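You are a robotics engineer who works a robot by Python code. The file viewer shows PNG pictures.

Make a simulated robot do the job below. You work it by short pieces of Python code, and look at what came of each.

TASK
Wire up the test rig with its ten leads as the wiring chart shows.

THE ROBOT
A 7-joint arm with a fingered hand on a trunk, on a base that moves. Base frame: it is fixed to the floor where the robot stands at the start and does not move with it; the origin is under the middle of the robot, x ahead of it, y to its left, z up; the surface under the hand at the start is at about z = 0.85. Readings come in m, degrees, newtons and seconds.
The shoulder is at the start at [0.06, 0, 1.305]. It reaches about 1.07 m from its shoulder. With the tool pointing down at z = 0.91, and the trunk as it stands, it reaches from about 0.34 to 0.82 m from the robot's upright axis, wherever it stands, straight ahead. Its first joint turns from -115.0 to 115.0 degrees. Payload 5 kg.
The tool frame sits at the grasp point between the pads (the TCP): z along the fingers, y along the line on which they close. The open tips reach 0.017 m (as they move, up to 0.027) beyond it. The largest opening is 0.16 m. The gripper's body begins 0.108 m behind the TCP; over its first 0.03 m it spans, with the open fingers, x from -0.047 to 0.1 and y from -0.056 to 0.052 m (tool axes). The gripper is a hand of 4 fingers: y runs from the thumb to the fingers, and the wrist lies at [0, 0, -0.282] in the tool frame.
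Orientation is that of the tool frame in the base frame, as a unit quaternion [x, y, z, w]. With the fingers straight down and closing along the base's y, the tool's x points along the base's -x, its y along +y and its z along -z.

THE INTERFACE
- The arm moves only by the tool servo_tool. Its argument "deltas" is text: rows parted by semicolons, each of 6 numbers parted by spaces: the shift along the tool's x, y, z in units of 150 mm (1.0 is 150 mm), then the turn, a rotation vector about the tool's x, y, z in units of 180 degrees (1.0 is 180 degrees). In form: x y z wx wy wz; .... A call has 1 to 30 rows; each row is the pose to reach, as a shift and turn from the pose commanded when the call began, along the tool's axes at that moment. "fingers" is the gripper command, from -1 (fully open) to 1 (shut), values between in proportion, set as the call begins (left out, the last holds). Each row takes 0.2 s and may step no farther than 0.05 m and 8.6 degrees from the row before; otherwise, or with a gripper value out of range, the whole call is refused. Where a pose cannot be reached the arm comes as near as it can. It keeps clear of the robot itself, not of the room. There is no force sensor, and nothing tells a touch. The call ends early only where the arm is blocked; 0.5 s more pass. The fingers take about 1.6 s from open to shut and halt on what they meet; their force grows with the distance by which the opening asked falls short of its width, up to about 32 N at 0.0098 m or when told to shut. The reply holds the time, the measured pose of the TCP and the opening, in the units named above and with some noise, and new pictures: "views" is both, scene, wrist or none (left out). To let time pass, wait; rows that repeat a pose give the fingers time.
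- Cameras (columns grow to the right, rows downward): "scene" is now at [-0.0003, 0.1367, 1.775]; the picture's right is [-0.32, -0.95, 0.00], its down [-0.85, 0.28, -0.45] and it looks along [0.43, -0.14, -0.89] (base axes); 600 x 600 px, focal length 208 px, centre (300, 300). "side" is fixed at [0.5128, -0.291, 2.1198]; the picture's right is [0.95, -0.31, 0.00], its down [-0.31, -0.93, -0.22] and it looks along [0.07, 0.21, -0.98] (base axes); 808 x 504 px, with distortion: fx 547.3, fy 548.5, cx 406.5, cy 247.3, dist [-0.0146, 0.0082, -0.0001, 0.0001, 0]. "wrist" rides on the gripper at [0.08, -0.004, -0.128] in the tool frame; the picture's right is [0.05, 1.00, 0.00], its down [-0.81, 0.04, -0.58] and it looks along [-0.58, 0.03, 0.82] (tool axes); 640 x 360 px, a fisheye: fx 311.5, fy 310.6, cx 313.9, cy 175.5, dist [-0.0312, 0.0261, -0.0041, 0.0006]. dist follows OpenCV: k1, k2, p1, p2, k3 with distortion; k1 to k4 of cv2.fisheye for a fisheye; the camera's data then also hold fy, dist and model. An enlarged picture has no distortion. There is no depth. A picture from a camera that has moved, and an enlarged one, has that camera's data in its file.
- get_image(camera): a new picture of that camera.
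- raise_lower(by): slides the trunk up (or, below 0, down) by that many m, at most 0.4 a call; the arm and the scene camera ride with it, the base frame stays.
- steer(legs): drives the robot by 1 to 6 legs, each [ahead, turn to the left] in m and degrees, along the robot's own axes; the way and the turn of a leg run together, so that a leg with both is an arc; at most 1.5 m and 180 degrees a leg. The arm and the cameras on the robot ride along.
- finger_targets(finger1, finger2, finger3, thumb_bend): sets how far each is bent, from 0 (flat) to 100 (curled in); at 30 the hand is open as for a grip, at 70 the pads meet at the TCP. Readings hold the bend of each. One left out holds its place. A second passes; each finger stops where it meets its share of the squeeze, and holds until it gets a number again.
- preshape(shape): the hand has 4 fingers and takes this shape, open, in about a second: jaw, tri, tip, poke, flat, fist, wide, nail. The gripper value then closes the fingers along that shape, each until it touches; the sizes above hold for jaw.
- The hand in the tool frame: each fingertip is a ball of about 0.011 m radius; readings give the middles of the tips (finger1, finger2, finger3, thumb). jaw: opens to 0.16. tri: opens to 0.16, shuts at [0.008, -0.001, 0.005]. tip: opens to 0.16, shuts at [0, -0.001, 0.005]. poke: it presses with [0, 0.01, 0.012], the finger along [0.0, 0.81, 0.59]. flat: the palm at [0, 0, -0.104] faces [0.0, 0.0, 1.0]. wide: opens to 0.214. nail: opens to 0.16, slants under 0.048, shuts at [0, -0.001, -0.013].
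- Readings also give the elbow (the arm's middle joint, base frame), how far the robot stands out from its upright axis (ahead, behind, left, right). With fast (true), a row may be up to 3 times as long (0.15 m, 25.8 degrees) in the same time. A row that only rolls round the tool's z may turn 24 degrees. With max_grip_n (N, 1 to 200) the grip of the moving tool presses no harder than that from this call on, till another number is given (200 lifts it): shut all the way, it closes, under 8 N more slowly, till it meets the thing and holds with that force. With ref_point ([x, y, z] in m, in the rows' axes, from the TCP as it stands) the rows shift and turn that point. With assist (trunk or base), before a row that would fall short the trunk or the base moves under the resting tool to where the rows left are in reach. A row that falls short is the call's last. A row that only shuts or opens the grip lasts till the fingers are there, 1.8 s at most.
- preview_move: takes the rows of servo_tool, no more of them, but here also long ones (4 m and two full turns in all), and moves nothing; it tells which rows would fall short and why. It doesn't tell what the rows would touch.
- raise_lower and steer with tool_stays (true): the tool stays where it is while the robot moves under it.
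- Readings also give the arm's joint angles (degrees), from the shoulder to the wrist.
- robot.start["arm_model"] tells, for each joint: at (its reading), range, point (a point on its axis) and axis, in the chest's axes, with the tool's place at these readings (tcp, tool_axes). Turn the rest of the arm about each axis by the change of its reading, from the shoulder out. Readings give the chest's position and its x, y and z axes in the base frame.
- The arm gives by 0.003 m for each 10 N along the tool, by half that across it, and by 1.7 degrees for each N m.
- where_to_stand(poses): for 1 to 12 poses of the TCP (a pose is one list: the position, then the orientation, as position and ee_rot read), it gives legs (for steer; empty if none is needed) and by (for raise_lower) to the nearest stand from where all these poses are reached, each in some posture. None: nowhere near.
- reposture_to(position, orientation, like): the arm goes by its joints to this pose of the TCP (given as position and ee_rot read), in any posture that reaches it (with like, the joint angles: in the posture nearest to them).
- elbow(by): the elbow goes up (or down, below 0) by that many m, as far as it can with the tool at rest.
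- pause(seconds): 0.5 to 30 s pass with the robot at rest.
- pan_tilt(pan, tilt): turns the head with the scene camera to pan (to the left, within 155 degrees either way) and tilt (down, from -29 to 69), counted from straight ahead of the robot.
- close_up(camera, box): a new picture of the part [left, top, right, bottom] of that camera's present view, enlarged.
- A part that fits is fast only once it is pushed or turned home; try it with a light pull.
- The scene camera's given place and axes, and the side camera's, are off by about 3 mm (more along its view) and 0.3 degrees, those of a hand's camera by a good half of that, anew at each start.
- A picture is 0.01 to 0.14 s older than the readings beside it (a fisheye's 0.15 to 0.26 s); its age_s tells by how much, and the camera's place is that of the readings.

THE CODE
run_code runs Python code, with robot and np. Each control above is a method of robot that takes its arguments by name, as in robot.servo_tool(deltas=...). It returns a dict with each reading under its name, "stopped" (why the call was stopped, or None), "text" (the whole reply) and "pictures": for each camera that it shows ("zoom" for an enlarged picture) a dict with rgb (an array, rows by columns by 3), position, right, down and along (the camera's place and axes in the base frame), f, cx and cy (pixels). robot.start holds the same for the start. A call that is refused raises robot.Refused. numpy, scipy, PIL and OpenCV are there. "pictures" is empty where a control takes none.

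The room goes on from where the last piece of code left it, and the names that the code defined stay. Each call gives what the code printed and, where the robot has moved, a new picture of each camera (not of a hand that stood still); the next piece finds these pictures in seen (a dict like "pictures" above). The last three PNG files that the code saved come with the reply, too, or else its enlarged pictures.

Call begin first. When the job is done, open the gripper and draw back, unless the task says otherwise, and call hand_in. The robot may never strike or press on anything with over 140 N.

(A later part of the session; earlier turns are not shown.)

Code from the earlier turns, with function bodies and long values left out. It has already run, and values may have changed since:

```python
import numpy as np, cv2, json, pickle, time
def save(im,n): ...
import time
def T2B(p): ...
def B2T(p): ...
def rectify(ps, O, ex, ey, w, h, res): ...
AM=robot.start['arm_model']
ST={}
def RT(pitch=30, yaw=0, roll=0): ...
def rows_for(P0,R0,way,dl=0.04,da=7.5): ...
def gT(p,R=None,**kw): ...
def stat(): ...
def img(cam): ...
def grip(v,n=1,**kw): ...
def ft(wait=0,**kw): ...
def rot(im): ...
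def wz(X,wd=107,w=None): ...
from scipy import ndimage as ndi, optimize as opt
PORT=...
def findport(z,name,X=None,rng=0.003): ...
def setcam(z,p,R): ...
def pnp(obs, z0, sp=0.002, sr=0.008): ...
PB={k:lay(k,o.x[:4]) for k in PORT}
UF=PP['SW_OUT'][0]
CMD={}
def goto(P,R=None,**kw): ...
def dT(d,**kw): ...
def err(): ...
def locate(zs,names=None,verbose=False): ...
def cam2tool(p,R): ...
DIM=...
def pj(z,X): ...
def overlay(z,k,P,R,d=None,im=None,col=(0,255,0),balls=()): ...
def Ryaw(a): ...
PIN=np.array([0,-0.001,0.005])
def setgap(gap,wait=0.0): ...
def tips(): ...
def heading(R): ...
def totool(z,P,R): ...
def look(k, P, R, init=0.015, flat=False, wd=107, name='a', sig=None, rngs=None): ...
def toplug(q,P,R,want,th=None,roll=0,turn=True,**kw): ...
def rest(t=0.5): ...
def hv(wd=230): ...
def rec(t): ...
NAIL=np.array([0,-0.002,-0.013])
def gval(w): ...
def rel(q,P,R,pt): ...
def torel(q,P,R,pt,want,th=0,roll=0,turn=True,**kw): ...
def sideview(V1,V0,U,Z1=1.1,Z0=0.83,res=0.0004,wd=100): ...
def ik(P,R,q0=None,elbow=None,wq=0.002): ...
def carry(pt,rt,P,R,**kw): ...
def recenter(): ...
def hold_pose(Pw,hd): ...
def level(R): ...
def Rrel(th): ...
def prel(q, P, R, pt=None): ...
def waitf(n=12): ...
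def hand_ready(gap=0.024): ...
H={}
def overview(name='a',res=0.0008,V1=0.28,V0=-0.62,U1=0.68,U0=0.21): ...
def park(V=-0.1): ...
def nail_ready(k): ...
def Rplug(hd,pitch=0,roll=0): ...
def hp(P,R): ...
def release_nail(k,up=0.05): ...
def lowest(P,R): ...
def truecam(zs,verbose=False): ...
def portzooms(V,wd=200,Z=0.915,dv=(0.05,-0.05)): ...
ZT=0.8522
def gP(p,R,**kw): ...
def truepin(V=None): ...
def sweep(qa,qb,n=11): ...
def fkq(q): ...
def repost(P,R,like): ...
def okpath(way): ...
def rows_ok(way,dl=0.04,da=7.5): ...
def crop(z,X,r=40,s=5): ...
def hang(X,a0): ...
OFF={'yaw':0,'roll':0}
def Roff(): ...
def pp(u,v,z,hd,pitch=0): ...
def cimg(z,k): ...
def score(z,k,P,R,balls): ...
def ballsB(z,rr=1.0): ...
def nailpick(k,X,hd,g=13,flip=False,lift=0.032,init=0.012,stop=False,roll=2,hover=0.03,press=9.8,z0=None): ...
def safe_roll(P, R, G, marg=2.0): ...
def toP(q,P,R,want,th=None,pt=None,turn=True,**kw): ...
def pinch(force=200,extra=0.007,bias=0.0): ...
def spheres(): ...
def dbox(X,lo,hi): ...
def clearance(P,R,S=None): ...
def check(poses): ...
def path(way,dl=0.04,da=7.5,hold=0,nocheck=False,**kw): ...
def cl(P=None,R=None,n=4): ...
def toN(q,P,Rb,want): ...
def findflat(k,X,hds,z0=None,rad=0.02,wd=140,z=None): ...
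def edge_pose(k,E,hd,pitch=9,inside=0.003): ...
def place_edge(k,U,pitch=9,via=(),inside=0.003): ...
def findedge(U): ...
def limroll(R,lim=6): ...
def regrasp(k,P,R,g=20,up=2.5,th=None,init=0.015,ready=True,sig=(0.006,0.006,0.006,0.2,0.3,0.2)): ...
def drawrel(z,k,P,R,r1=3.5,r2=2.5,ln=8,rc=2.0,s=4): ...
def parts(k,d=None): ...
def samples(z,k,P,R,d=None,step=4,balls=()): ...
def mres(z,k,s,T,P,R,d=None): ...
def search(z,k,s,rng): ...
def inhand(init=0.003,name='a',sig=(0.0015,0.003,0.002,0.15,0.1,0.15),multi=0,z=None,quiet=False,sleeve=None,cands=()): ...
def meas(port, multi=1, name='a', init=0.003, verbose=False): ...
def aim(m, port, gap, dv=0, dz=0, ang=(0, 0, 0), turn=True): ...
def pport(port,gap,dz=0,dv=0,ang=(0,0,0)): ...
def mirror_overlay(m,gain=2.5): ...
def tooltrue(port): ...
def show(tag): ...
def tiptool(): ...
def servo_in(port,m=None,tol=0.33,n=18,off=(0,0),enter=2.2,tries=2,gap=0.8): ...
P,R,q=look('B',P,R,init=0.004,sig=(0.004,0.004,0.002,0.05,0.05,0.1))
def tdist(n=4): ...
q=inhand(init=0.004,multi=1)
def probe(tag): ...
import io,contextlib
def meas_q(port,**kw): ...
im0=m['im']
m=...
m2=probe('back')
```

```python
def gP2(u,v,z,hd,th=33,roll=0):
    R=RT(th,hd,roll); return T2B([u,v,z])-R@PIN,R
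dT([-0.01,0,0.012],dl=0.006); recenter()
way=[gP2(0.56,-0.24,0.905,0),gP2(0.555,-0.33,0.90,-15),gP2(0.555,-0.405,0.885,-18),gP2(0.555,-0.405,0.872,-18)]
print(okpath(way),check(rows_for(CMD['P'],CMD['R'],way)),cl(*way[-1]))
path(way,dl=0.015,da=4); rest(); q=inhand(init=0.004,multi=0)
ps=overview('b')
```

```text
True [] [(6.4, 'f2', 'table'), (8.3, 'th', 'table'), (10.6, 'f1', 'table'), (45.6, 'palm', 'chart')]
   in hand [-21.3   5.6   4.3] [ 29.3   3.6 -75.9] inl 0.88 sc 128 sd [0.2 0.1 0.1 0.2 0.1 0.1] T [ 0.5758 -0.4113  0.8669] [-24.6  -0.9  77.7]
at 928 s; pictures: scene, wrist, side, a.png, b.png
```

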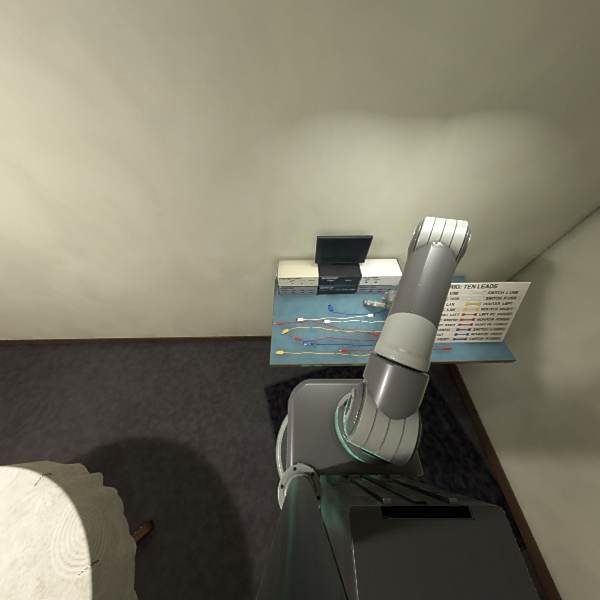

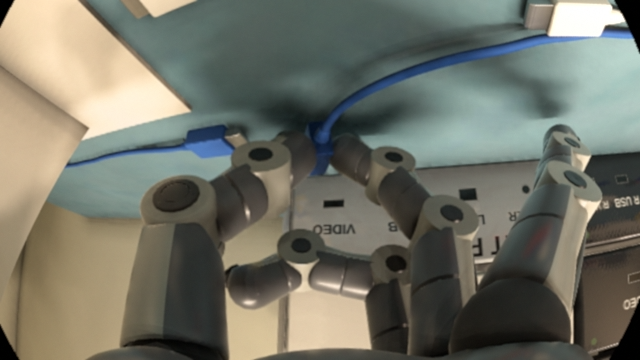

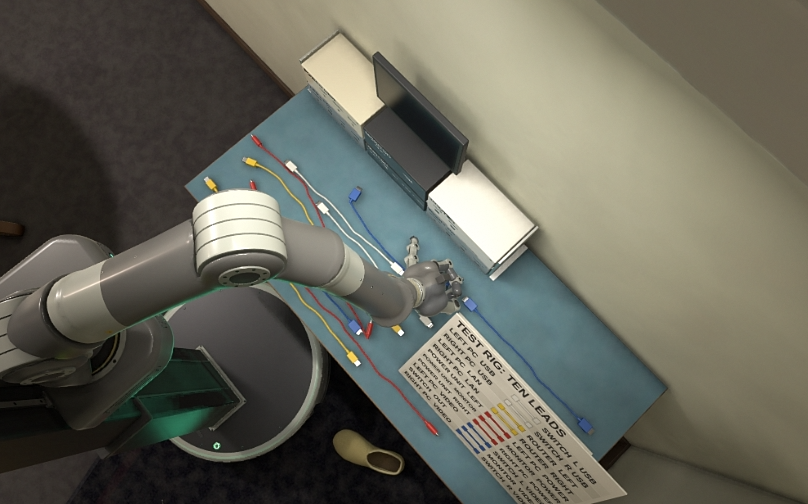

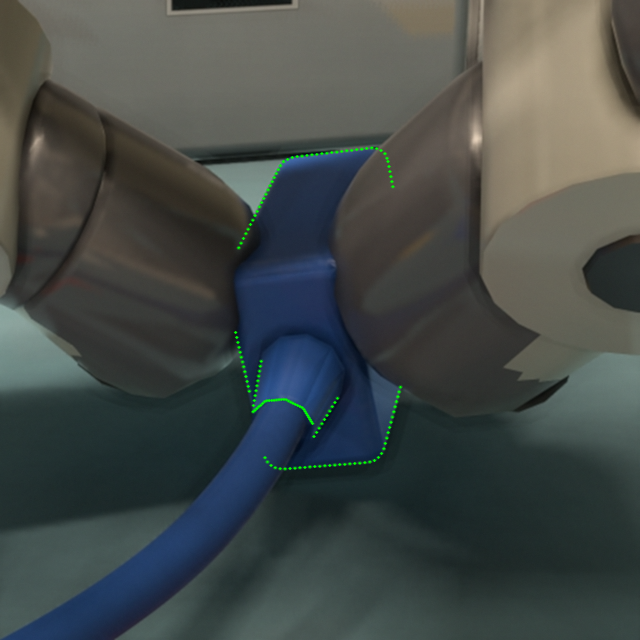

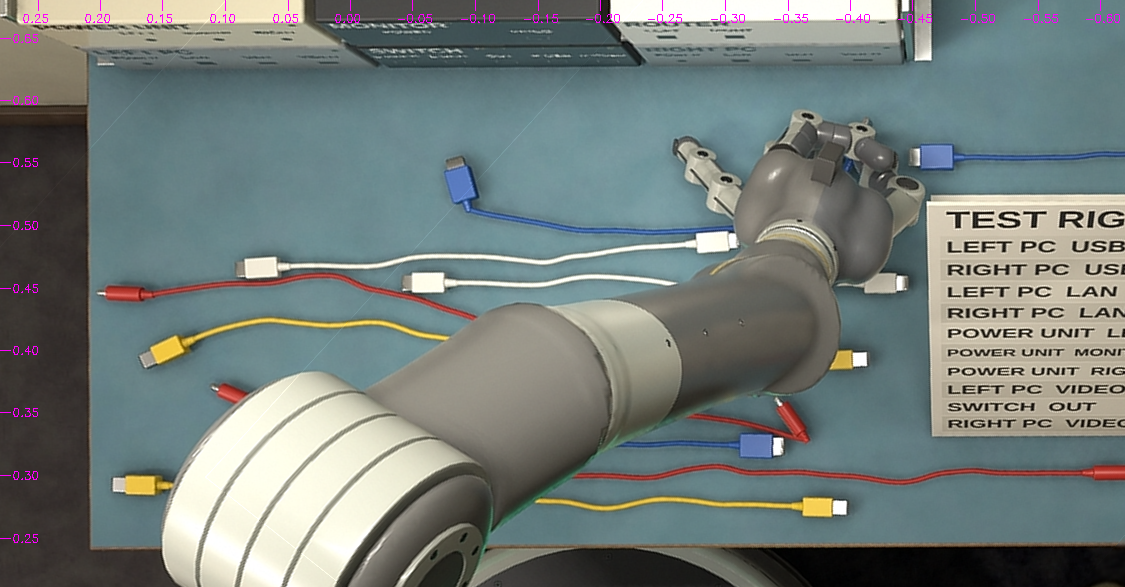

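```python
dT([0,0,-0.003],hold=1); setgap(0.034); waitf()
P,R=H['P']-[0,0,0.004],H['R']; z=wz(P-R[:,0]*0.013,160); im0=rot(z['rgb'])
dT([0.006,0.024,0.0],dl=0.006,hold=1); rest(); z=wz(P-R[:,0]*0.013,160); save(np.hstack([im0,rot(z['rgb'])]),'a')
dT([0,0,0.04]); rest()
```

```text
at 935 s; pictures: scene, wrist, side, a.png
```

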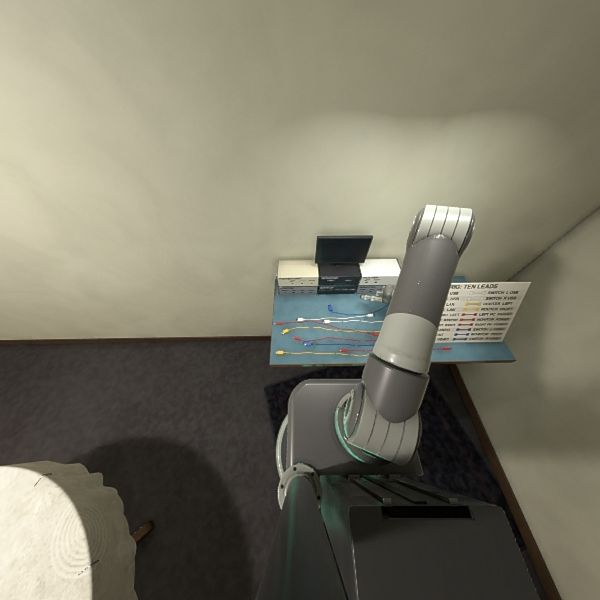

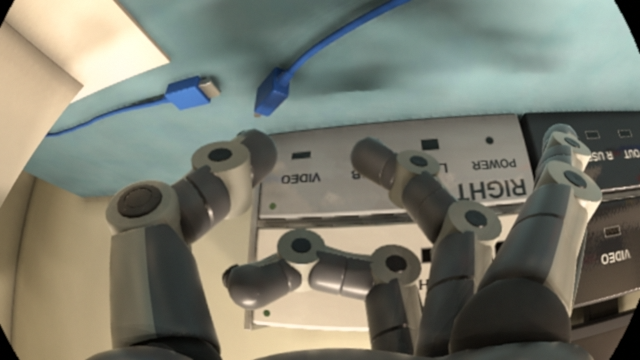

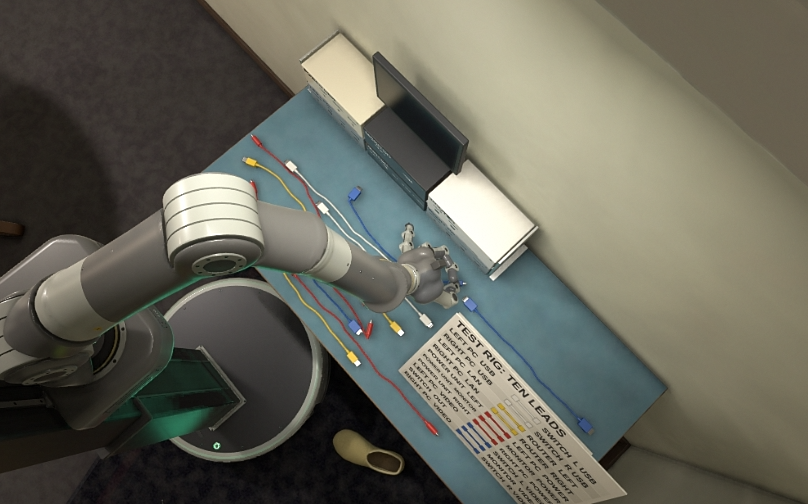

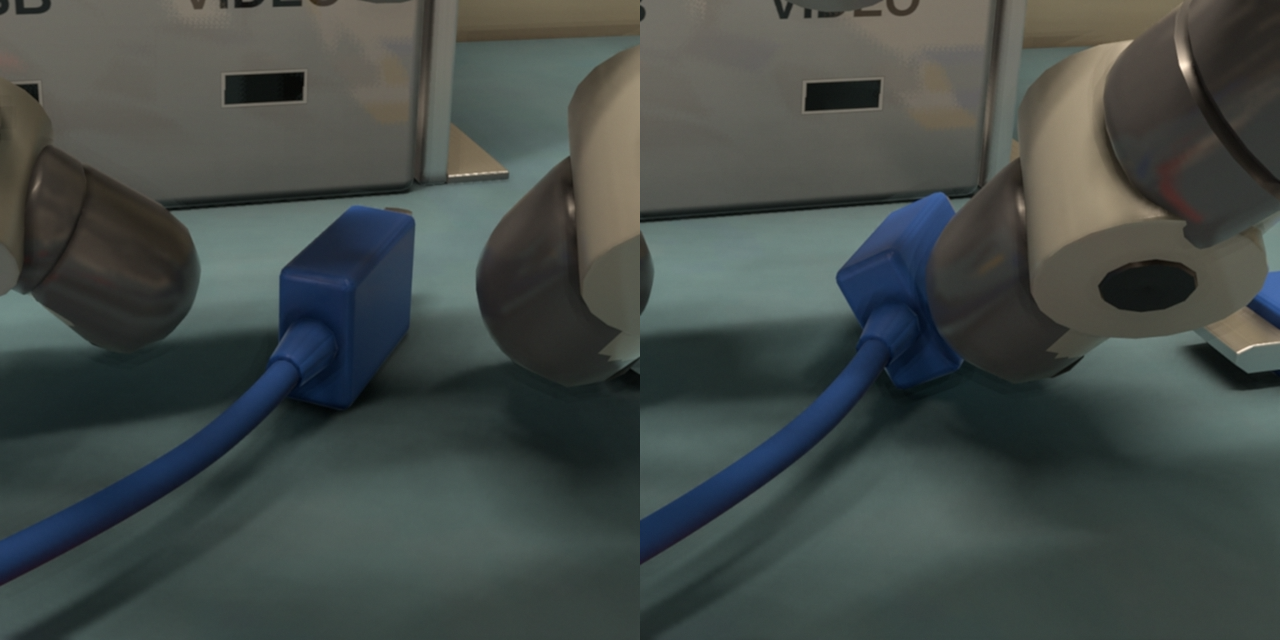

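```python
dT([-0.001,-0.004,-0.03],dl=0.015); dT([0,0,-0.0105],dl=0.006); dT([0.006,0.019,0.0],dl=0.006,hold=1); rest(); z=wz(P-R[:,0]*0.013,160); im0=rot(z['rgb'])
dT([-0.01,-0.01,0.03]); rest(); z=wz(P-R[:,0]*0.013,160); save(np.hstack([im0,rot(z['rgb'])]),'a')
```

```text
at 940 s; pictures: scene, wrist, side, a.png
```

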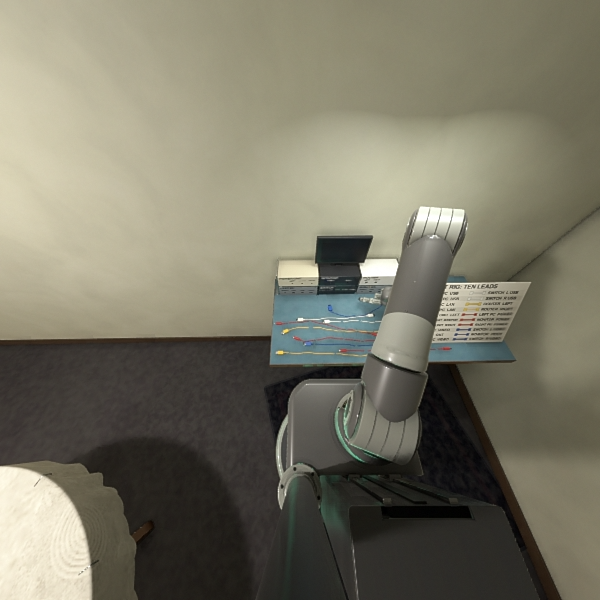

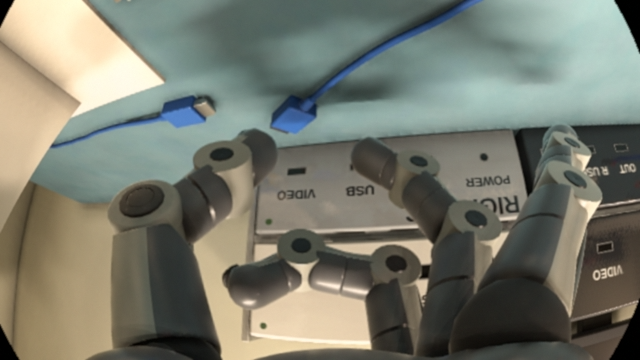

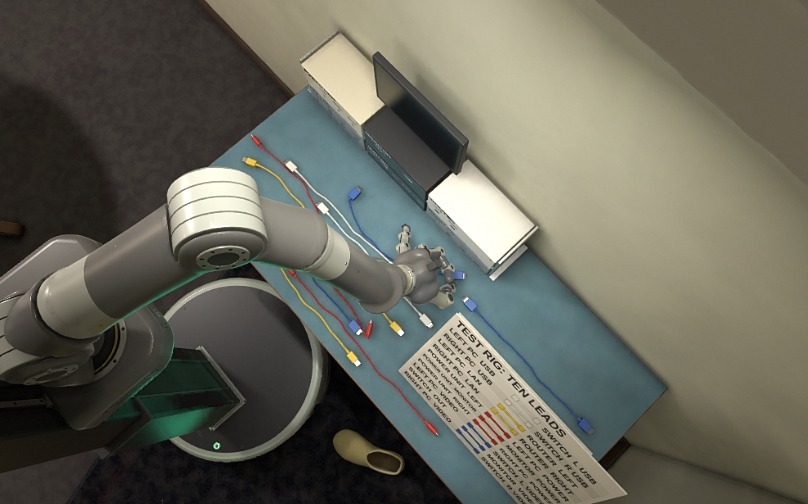

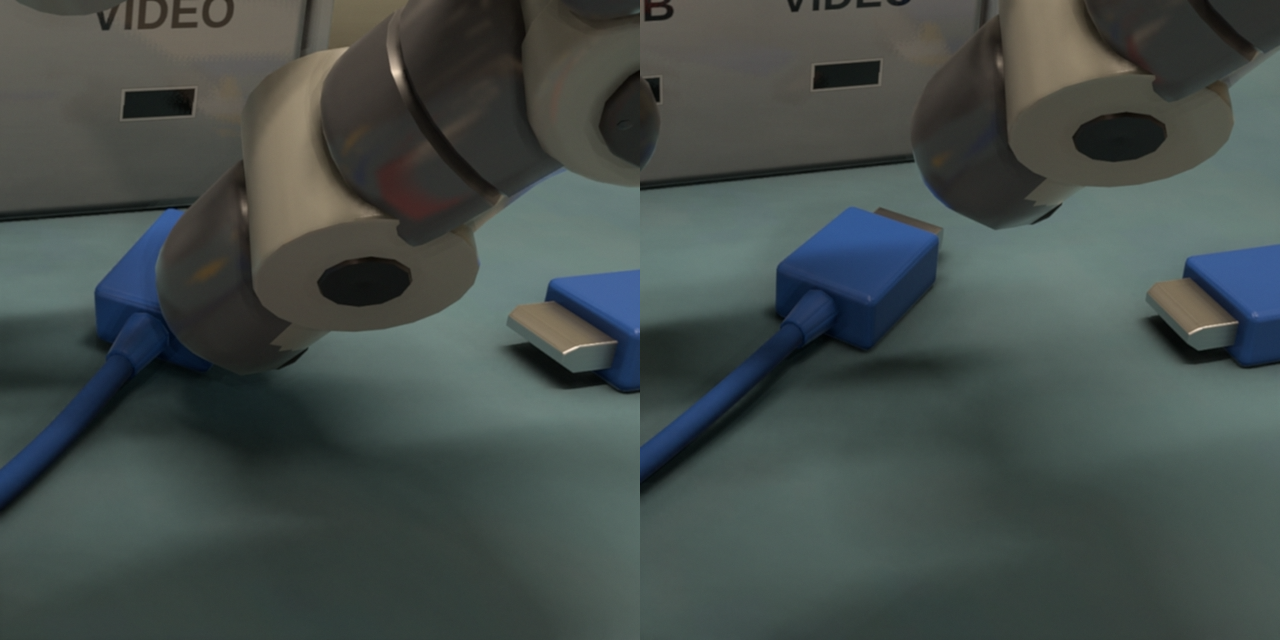

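```python
gT([0.54,-0.36,0.925],RT(42,0),dl=0.02,da=5)
ft(1,finger1=0,finger2=0,finger3=0,thumb_bend=0); waitf()
VIEWS=[]
for V in (-0.35,-0.19,-0.06,0.09):
    gT([0.555,V,0.925],RT(42,0),dl=0.025); rest(1)
    zs=[wz(T2B([UF,V+d,zz]),170) for d in (0.075,0,-0.075) for zz in (0.893,0.968)]
    r=locate(zs); print(V,r[2],r[3],B2T(r[0]))
    VIEWS.append((V,[setcam(z,r[0],r[1]) for z in zs]))
FR=0.00015; FV0=0.19; FZ0=1.003
FACE=None
Vs=FV0-np.arange(int(0.64/FR))*FR
for V,zs in VIEWS:
    im=rectify(zs,T2B([UF,FV0,FZ0]),T2B([0,-1,0]),np.array([0,0,-1.]),0.64,0.145,FR)
    if FACE is None: FACE=im.copy()
    own=np.argmin(np.abs(Vs[:,None]-np.array([v for v,_ in VIEWS])[None]),1)==[v for v,_ in VIEWS].index(V)
    FACE[:,own[:im.shape[1]]]=im[:,own[:im.shape[1]]]
save(cv2.resize(FACE,None,fx=0.42,fy=0.42,interpolation=cv2.INTER_AREA),'a')
```

```text
-0.35 0.48934126841783504 8 [ 0.4095 -0.354   0.966 ]
-0.19 0.471796621229511 13 [ 0.4105 -0.1928  0.9669]
-0.06 0.42088897385611024 15 [ 0.4101 -0.0636  0.9671]
0.09 0.9411190612996082 14 [0.4114 0.0871 0.9679]
at 958 s; pictures: scene, wrist, side, a.png
```

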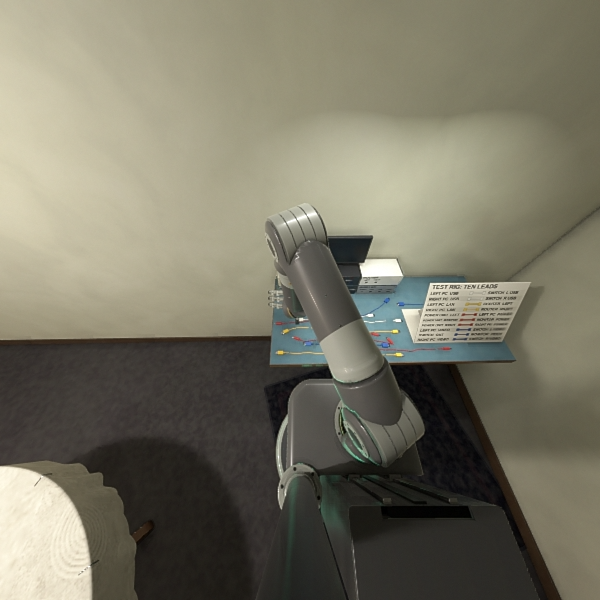

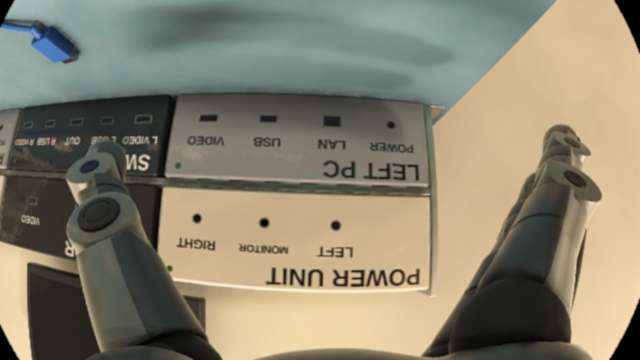

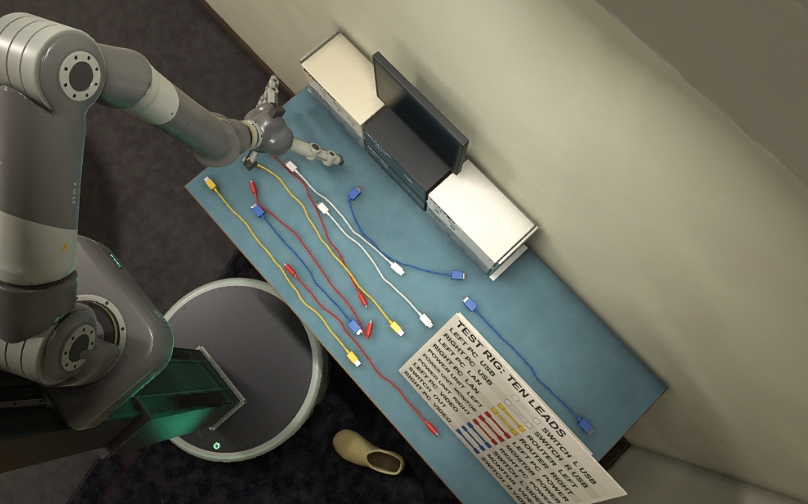

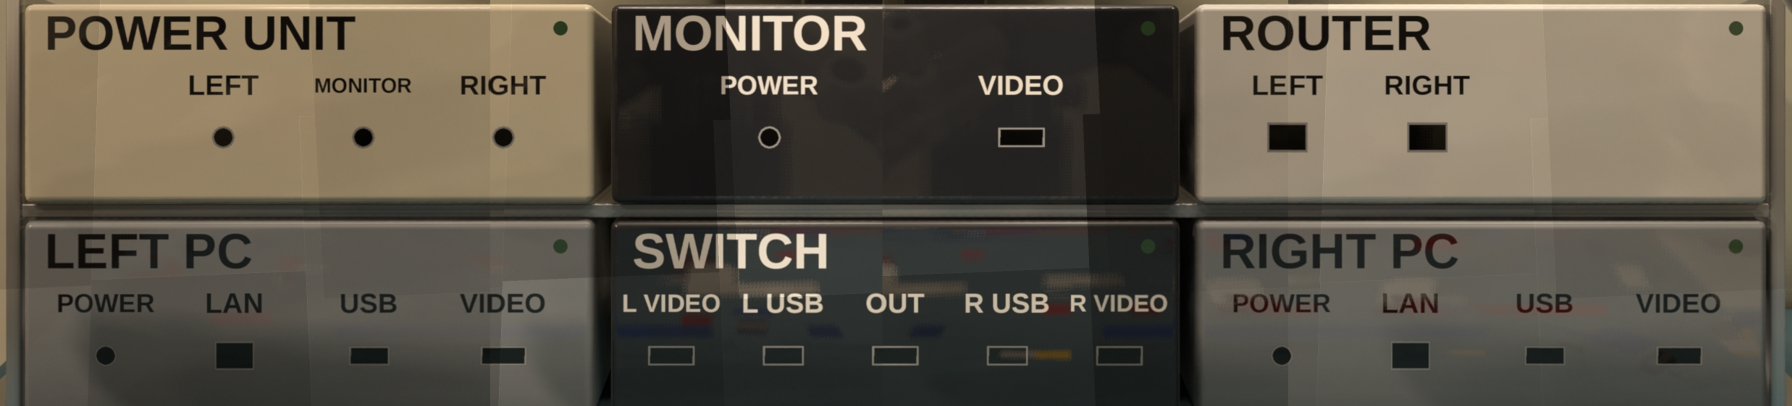

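```python
src='''
def hpass(im):
    g=np.log(ndi.gaussian_filter(im[...,1].astype(np.float32),1.0)+10); return g-ndi.gaussian_filter(g,10)
def patch(z,X,nx,ny,res=0.00016):
    xs,ys=np.meshgrid(np.arange(-nx,nx+1)*res,np.arange(-ny,ny+1)*res)
    Q=T2B(np.c_[np.full(xs.size,X[0]),X[1]-xs.ravel(),X[2]-ys.ravel()]); uv=pj(z,Q).reshape(xs.shape+(2,)).astype(np.float32)
    if uv.min()<1 or uv.max()>z['rgb'].shape[0]-2: return None
    return cv2.remap(z['rgb'],uv[...,0],uv[...,1],cv2.INTER_LINEAR)
def findmark(z,X,T,rng=20):
    ny,nx=T.shape[0]//2,T.shape[1]//2; im=patch(z,X,nx+rng,ny+rng)
    if im is None: return None
    s=cv2.matchTemplate(hpass(im),T,cv2.TM_CCOEFF_NORMED); y,x=np.unravel_index(s.argmax(),s.shape)
    if s[y,x]<0.88 or min(x,y)==0 or max(x,y)==2*rng: return None
    f=lambda a,b,c: 0.5*(a-c)/(a-2*b+c)
    dx=x+f(*s[y,x-1:x+2])-rng; dy=y+f(*s[y-1:y+2,x])-rng
    return pj(z,T2B(X+np.array([0,-dx,-dy])*0.00016)[None])[0]
FULL=set()
def locate(zs,names=None,verbose=False):
    obs=[]; nm=[]
    for z in zs:
        for k in (names or PORT):
            if k in FULL: continue
            o=findport(z,k)
            if o and o['sc']>0.6 and o['sym']>0.93: obs.append((z,PB[k],o['uv'])); nm.append(k)
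        uv=pj(z,MARKB); ok=(uv.min(1)>15)&(uv.max(1)<625)
        for i in np.where(ok)[0]:
            u=findmark(z,*MARK[i])
            if u is not None: obs.append((z,MARKB[i],u))
    if verbose: print(nm,len(obs)-len(nm),'marks')
    if not obs: return None
    p,R,e=pnp(obs,zs[0],sp=0.002,sr=0.004); return p,R,e,len(obs)
'''
open('lib31.py','w').write(src); exec(src)
MARK=[]
cands=[(v,z,(38,30)) for z in (0.8948,0.9727) for v in np.arange(0.172,-0.43,-0.010)]+[(v,z,(45,48)) for z in (0.9134,0.991) for v in np.arange(0.168,-0.34,-0.013)]
cands+=[(0.19-x*0.00015/0.42,1.003-y*0.00015/0.42,(28,28)) for x in (560,1148,1736) for y in (28,246)]
for v,zz,(nx,ny) in cands:
    X=np.array([UF,v,zz]); V,zs=min(VIEWS,key=lambda a:abs(a[0]-v))
    z=min(zs,key=lambda z:np.abs(pj(z,T2B(X)[None])[0]-320).max()); im=patch(z,X,nx+20,ny+20)
    if im is None: continue
    T=hpass(im)[20:-20,20:-20]; gy,gx=np.gradient(T); ev=np.linalg.eigvalsh([[np.mean(gx*gx),np.mean(gx*gy)],[np.mean(gx*gy),np.mean(gy*gy)]])
    if ev[0]>0.0003 and ev[0]/ev[1]>0.15: MARK.append((X,T.astype(np.float32)))
MARKB=T2B([x for x,_ in MARK]); print(len(MARK))
for V,zs in VIEWS:
    t=time.time(); r=locate(zs,verbose=True); print(V,r[2],(r[0]-zs[0]['position'])*1000,time.time()-t)
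r0=pnp([(z,PB[k],findport(z,k)['uv']) for z in m2['zs'] for k in PORT if findport(z,k) and findport(z,k)['sym']>0.93 and findport(z,k)['sc']>0.6],m2['zs'][0])
r=locate(m2['zs'],verbose=True); print(r[2],B2T(cam2tool(*r[:2])[0]-cam2tool(*r0[:2])[0])*1000)
pickle.dump(MARK,open('mark.pkl','wb'))
```

```text
128
['SW_RVIDEO', 'RPC_POWER', 'RPC_LAN', 'RT_LEFT', 'RPC_LAN', 'RPC_USB', 'RT_RIGHT', 'RPC_VIDEO'] 62 marks
-0.35 1.879939177371739 [ 0.1268 -0.4928 -0.1846] 1.8654053211212158
['SW_LVIDEO', 'SW_LUSB', 'SW_OUT', 'SW_RUSB', 'MON_POWER', 'SW_RUSB', 'SW_RVIDEO', 'MON_VIDEO', 'RPC_POWER', 'RPC_LAN', 'RT_LEFT', 'RT_LEFT'] 84 marks
-0.19 2.2776634366983943 [-0.2729 -0.016  -0.1289] 2.6466481685638428
['LPC_USB', 'LPC_VIDEO', 'PU_RIGHT', 'PU_MON', 'PU_RIGHT', 'SW_LVIDEO', 'SW_LUSB', 'MON_POWER', 'SW_LUSB', 'SW_OUT', 'SW_RUSB', 'SW_RVIDEO', 'MON_VIDEO', 'MON_POWER', 'MON_VIDEO'] 80 marks
-0.06 1.9682591527946032 [-0.0608 -0.205  -0.1361] 2.3805959224700928
['LPC_POWER', 'PU_LEFT', 'LPC_LAN', 'LPC_USB', 'PU_LEFT', 'PU_MON', 'LPC_USB', 'LPC_VIDEO', 'PU_RIGHT', 'SW_LVIDEO', 'PU_MON', 'PU_RIGHT'] 70 marks
0.09 1.6676540991513618 [-0.2671  0.3467 -0.0907] 1.9562036991119385
['PU_RIGHT', 'SW_LUSB', 'SW_OUT', 'RPC_USB', 'RPC_VIDEO'] 15 marks
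4.291788651205975 [-0.2479  0.1616  0.0275]
at 958 s; pictures: none, as the robot has not moved
```

```python
gT([0.50,0.08,0.98],RT(20,20),dl=0.03); nail_ready('B')
R=RT(0,90,2); goto(T2B([0.467,0.075,0.925])-R@NAIL,R); rest(); recenter()
Pw,Rw,qw=findflat('W',(0.467,0.072),[90]); imw=qw['im']; stat()
gT([0.50,0.0,0.96],RT(0,50))
nailpick('B',(0.547,-0.083),15,roll=4,lift=0.024)
save(imw,'b')
```

```text
found W [0.4674 0.0837 0.8571] [93.  -0.1 -0.4] inl 0.98
T pos [0.4637 0.0758 0.9123] z [-0.0361  0.0005 -0.9993] y [-0.9993 -0.002   0.0361] w 0.0302 bend [1.0, 68.0, 4.0, 53.0] q [-3.8, 49.9, 17.2, 107.6, -35.6, 33.1, -149.6] t 967.3
plug B T [ 0.5478 -0.0844  0.8588] ypr [ 6.   1.  -0.9] inl 0.95 n 295 sd [0.07 0.02 0.11 0.26 0.26 0.09]
plug B T [ 0.5502 -0.0856  0.859 ] ypr [6.3 1.1 0.1] inl 0.97 n 299 sd [0.09 0.02 0.11 0.2  0.24 0.08]
[-12.7921  -0.0088  17.1204]
plug B T [ 0.5481 -0.0849  0.859 ] ypr [6.3 1.1 0.2] inl 0.92 n 296 sd [0.08 0.02 0.1  0.19 0.22 0.07]
plug B T [ 0.5485 -0.0848  0.8584] ypr [ 6.1  0.3 -0.4] inl 0.84 n 276 sd [0.07 0.02 0.07 0.17 0.25 0.06]
[-13.1196  -0.8564   5.4391] h 10.864091578430699 [1.0, 68.0, 4.0, 53.0]
   in hand [-12.6   2.6  -9.3] [ 0.4  1.8 12.8] inl 0.85 sc 167 sd [0.1 0.  0.1 0.2 0.2 0.1] T [ 0.5494 -0.0848  0.8793] [ 5.6  1.8 -8.7]
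[-12.9011  -1.0752   8.7083] [14.0, 72.0, 12.0, 57.0] (array([ 0.0003,  0.0164, -0.0117]), array([ 0.0006, -0.0198, -0.014 ]))
at 980 s; pictures: scene, wrist, side, a.png, b.png
```

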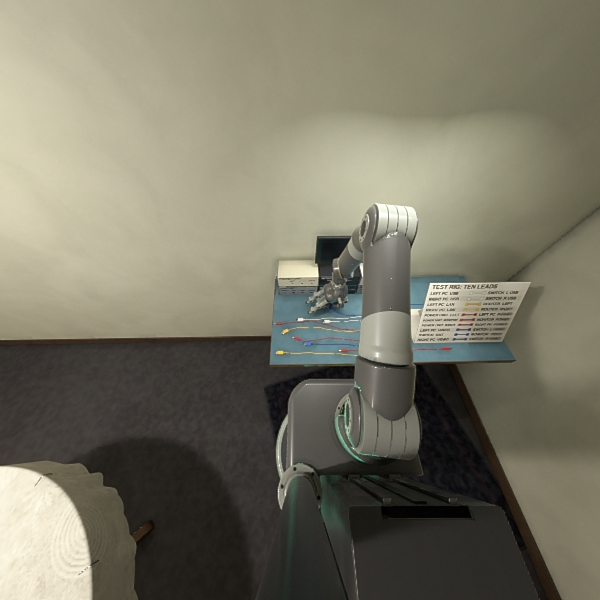

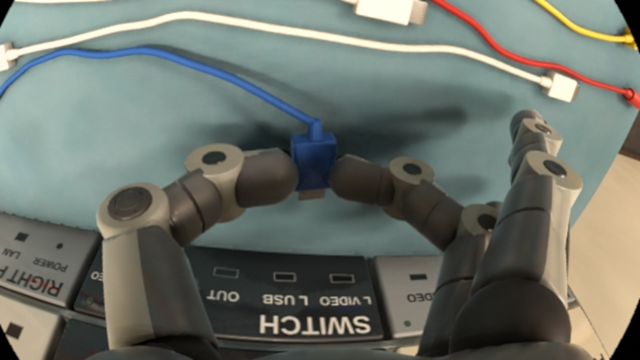

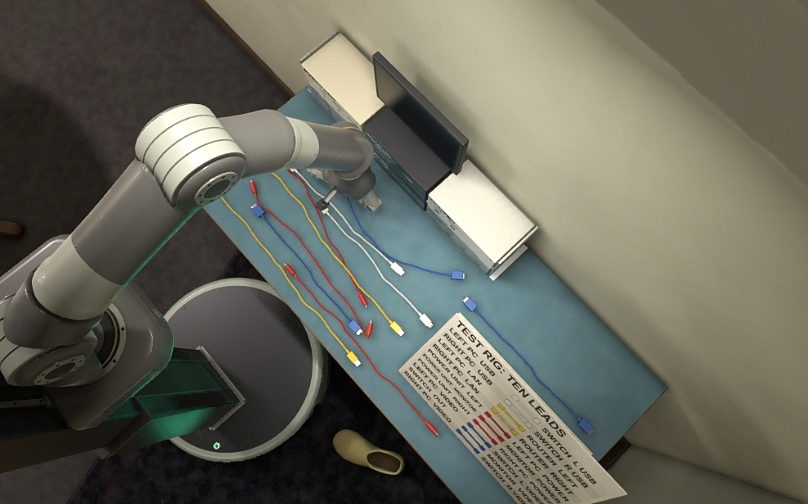

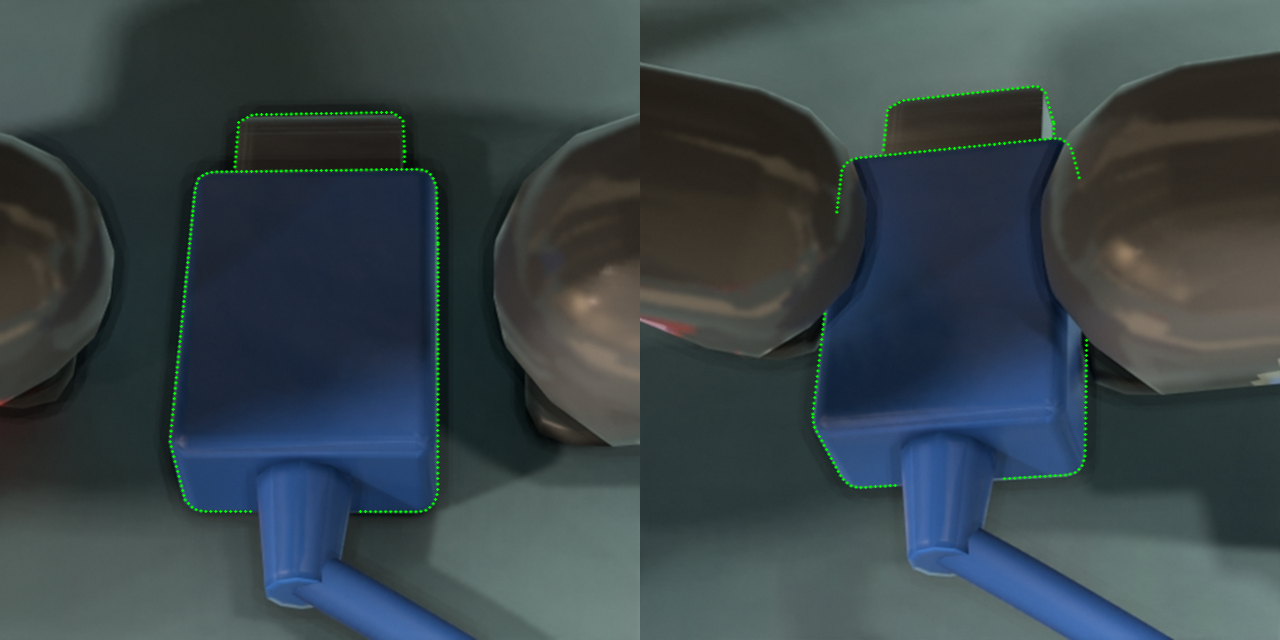

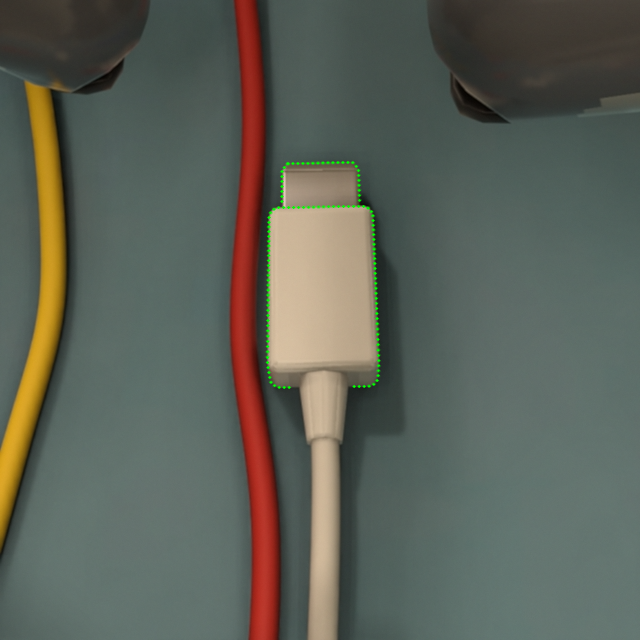

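```python
src='''
def stack_pose(k,kp,Pp,Rp,fwd=0.002,dz=0.001,flip=False):
    hd=heading(Rp); C=Pp-Ryaw(hd)[:,0]*DIM[kp]['L']/2000; R=Ryaw(hd+(180 if flip else 0))
    P=C+R[:,0]*(DIM[k]['L']/2000+fwd); P[2]=ZT+(DIM[kp]['H']+DIM[k]['H']/2)/1000+dz
    return P,R
'''
open('lib32.py','w').write(src); exec(src)
Ps,Rs=stack_pose('B','W',Pw,Rw)
way=[pp(0.53,-0.05,0.895,40),pp(0.49,0.02,0.895,80),hp(Ps-Rs[:,0]*0.03+[0,0,0.022],Rs)]
print(okpath(way))
path(way,dl=0.015,da=4); rest(); recenter(); q=inhand(init=0.005,sig=(0.002,0.002,0.002,0.15,0.15,0.15)); stat()
save(np.hstack([q['im'],rot(wz(Ps,200)['rgb'])]),'a')
```

```text
True
   in hand [-13.2   2.3  -8.6] [ 0.   1.1 12.3] inl 0.82 sc 160 sd [0.1 0.  0.1 0.2 0.2 0.1] T [0.4689 0.0539 0.8874] [93.1 -0.8  0.4]
T pos [0.4666 0.0425 0.8826] z [-0.2207  0.0197 -0.9751] y [-0.974  -0.0563  0.2193] w 0.1191 bend [14.0, 72.0, 12.0, 57.0] q [6.6, 59.5, 24.8, 97.5, -40.8, 49.2, -164.4] t 985.5
at 985 s; pictures: scene, wrist, side, a.png
```

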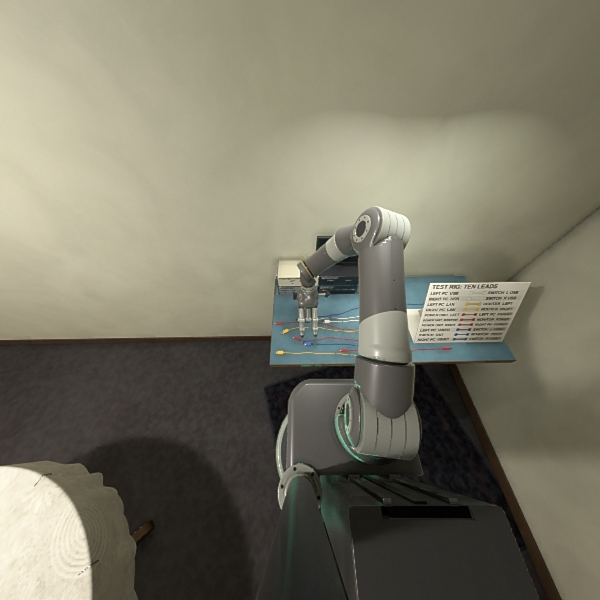

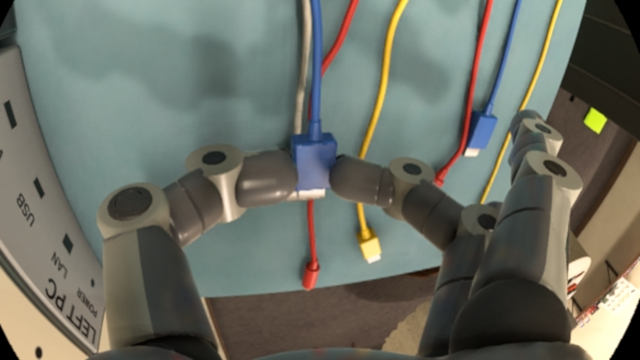

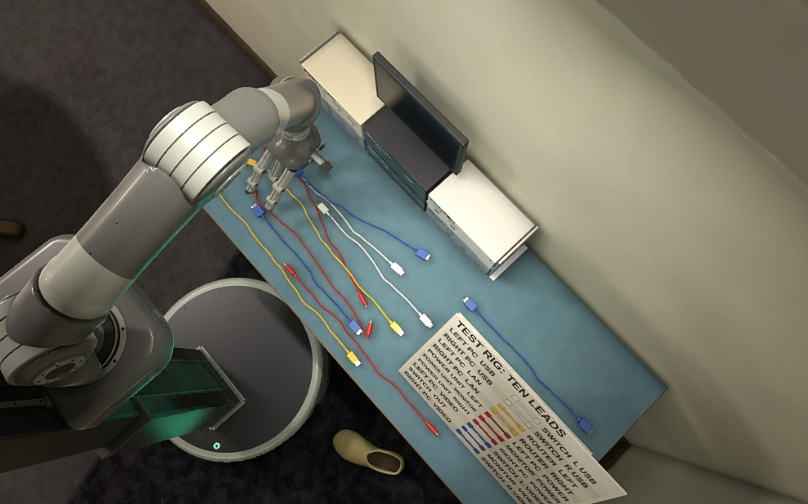

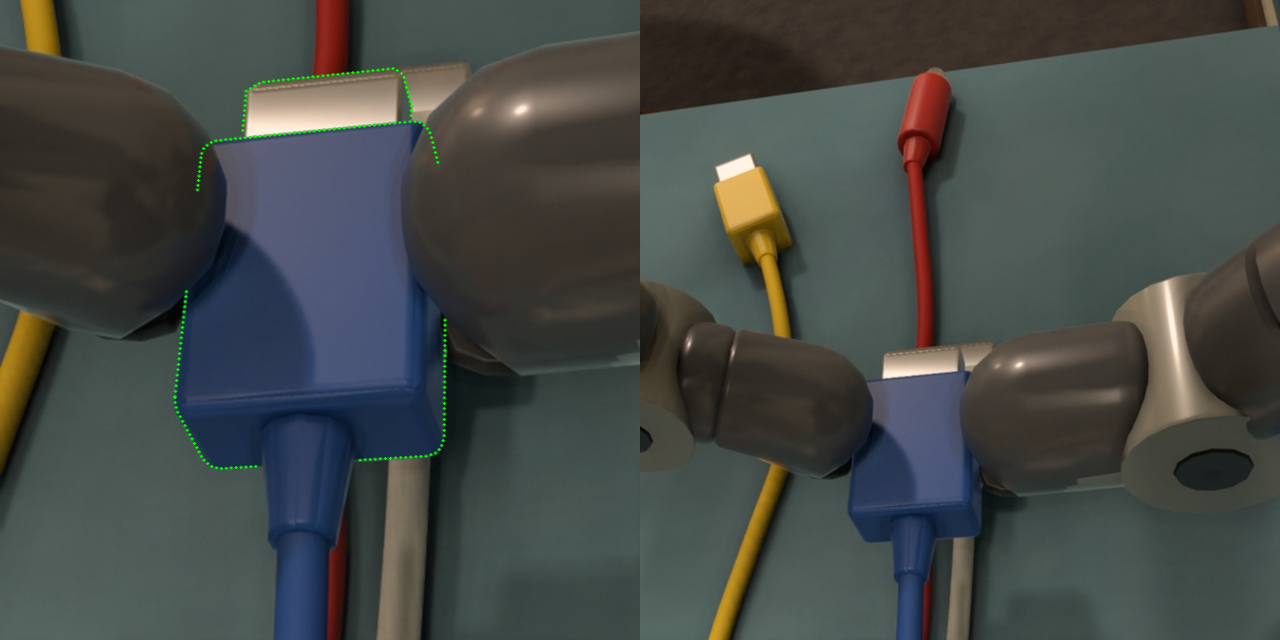

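```python
print(AM['range'])
way=[hp(Ps+[0,0,0.008],Rs),hp(Ps,Rs)]; print(okpath(way))
path(way,dl=0.008,hold=1); rest(); q=inhand(init=0.003,sig=(0.002,0.002,0.002,0.15,0.15,0.15)); im0=rot(overlay(q['z'],'W',Pw,Rw,im=rot(q['im']).copy(),col=(255,0,255)))
grip(gval(0.036),n=3,max_grip_n=200); waitf()
P,R,q=look('B',Ps,Rs,init=0.005,name=None); im1=q['im']
dT([0,0,0.04],dl=0.015); rest()
P,R,q=look('B',P,R,init=0.005,name=None); save(np.hstack([im0,im1,q['im']]),'a')
```

```text
[[-112.0, 112.0], [-18.0, 155.0], [-147.0, 147.0], [2.0, 147.0], [-164.0, 164.0], [-164.0, 164.0], [-172.0, 172.0]]
True
   in hand [-13.2   2.4  -8.6] [-0.1  1.1 12.2] inl 0.81 sc 154 sd [0.1 0.  0.1 0.3 0.2 0.1] T [0.4681 0.0843 0.868 ] [93.3 -0.2 -0.1]
plug B T [0.4676 0.0849 0.8666] ypr [93.   0.7 -0.3] inl 0.91 n 285 sd [0.08 0.03 0.09 0.23 0.23 0.09]
plug B T [0.4664 0.088  0.8636] ypr [93.1 -0.3  6.5] inl 0.66 n 205 sd [0.14 0.04 0.2  0.3  0.58 0.12]
at 992 s; pictures: scene, wrist, side, a.png
```

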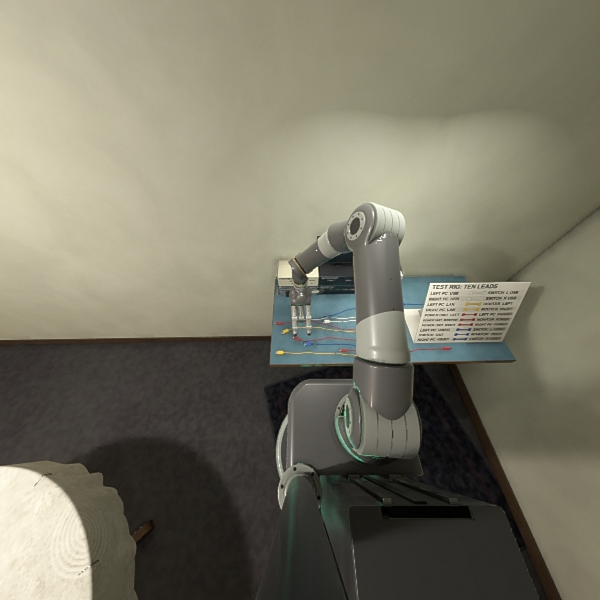

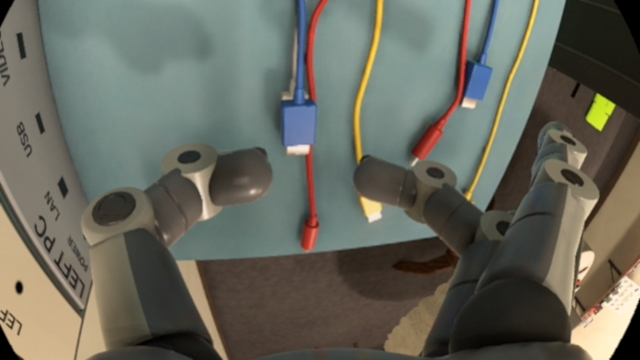

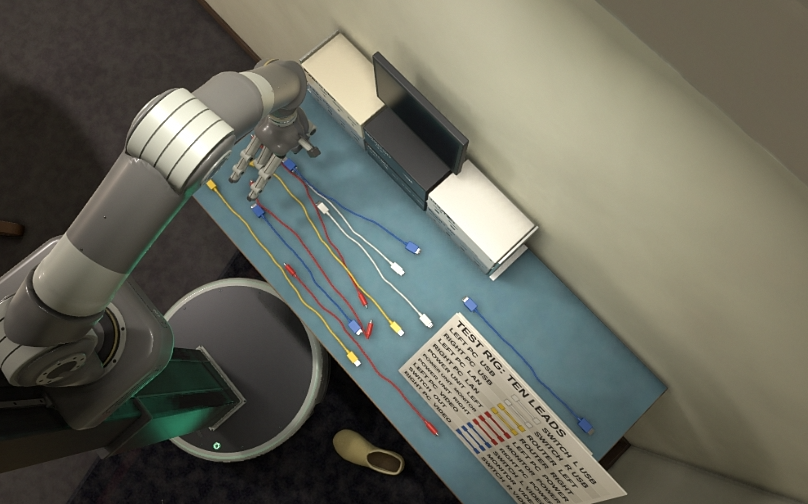

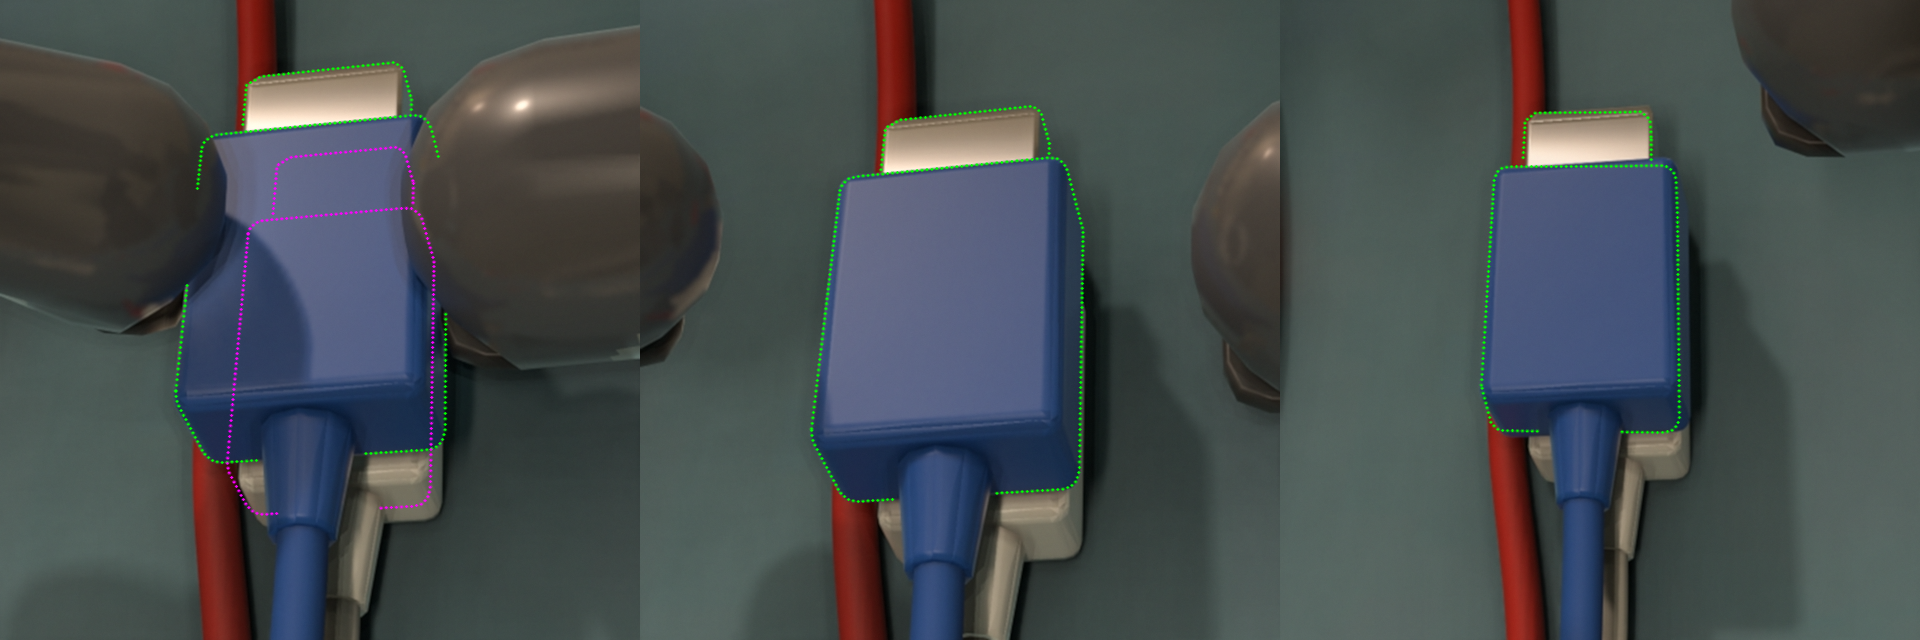

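```python
P,R=T2B([0.4676,0.0849,0.8666]),Ryaw(93); OFF.update(yaw=0,roll=4)
dT([0,0,0.03]); regrasp('B',P,R,g=18,up=0.8,th=36,init=0.006,sig=(0.003,0.003,0.002,0.05,0.05,0.1)); stat()
save(np.hstack([H['im0'],rot(img('wrist')['rgb'][:,:,:].repeat(2,0).repeat(2,1))[40:680,:640]]),'a')
```

```text
hand [0.0, 62.0, 100.0, 62.0] (array([0.0001, 0.0273, 0.0061]), array([-0.0005, -0.0291,  0.0034]))
plug B T [0.4667 0.0841 0.8672] ypr [93.  -0.1 -0.3] inl 0.99 n 265 sd [0.15 0.03 0.08 0.16 0.12 0.08]
plug B T [0.4671 0.0853 0.8662] ypr [93.   0.  -0.3] inl 0.90 n 193 sd [0.18 0.04 0.07 0.14 0.11 0.1 ]
plug B T [0.4663 0.0853 0.8663] ypr [94.2 -0.3  0.1] inl 0.86 n 179 sd [0.17 0.04 0.06 0.14 0.1  0.11]
(array([-18.4658,  -1.0648,   1.3221]), array([-1. , 35.8,  3.4])) [(0.9, 'th', 'table'), (4.0, 'f2', 'table'), (10.7, 'f1', 'table')]
plug B T [0.4676 0.0859 0.8663] ypr [94.  -0.4  0. ] inl 0.86 n 179 sd [0.18 0.05 0.06 0.14 0.1  0.12]
(array([-18.5355,  -0.1379,   1.6457]), array([-0.9, 35.7,  3.4])) [-0.8494  0.0122  1.2454]
T pos [0.4664 0.0656 0.8716] z [-0.0804  0.5849 -0.8071] y [-0.9967 -0.0521  0.0615] w 0.1447 bend [0.0, 62.0, 100.0, 62.0] q [47.4, 86.8, 56.4, 102.4, -62.6, 42.4, -168.9] t 1006.0
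at 1006 s; pictures: scene, wrist, side, a.png
```

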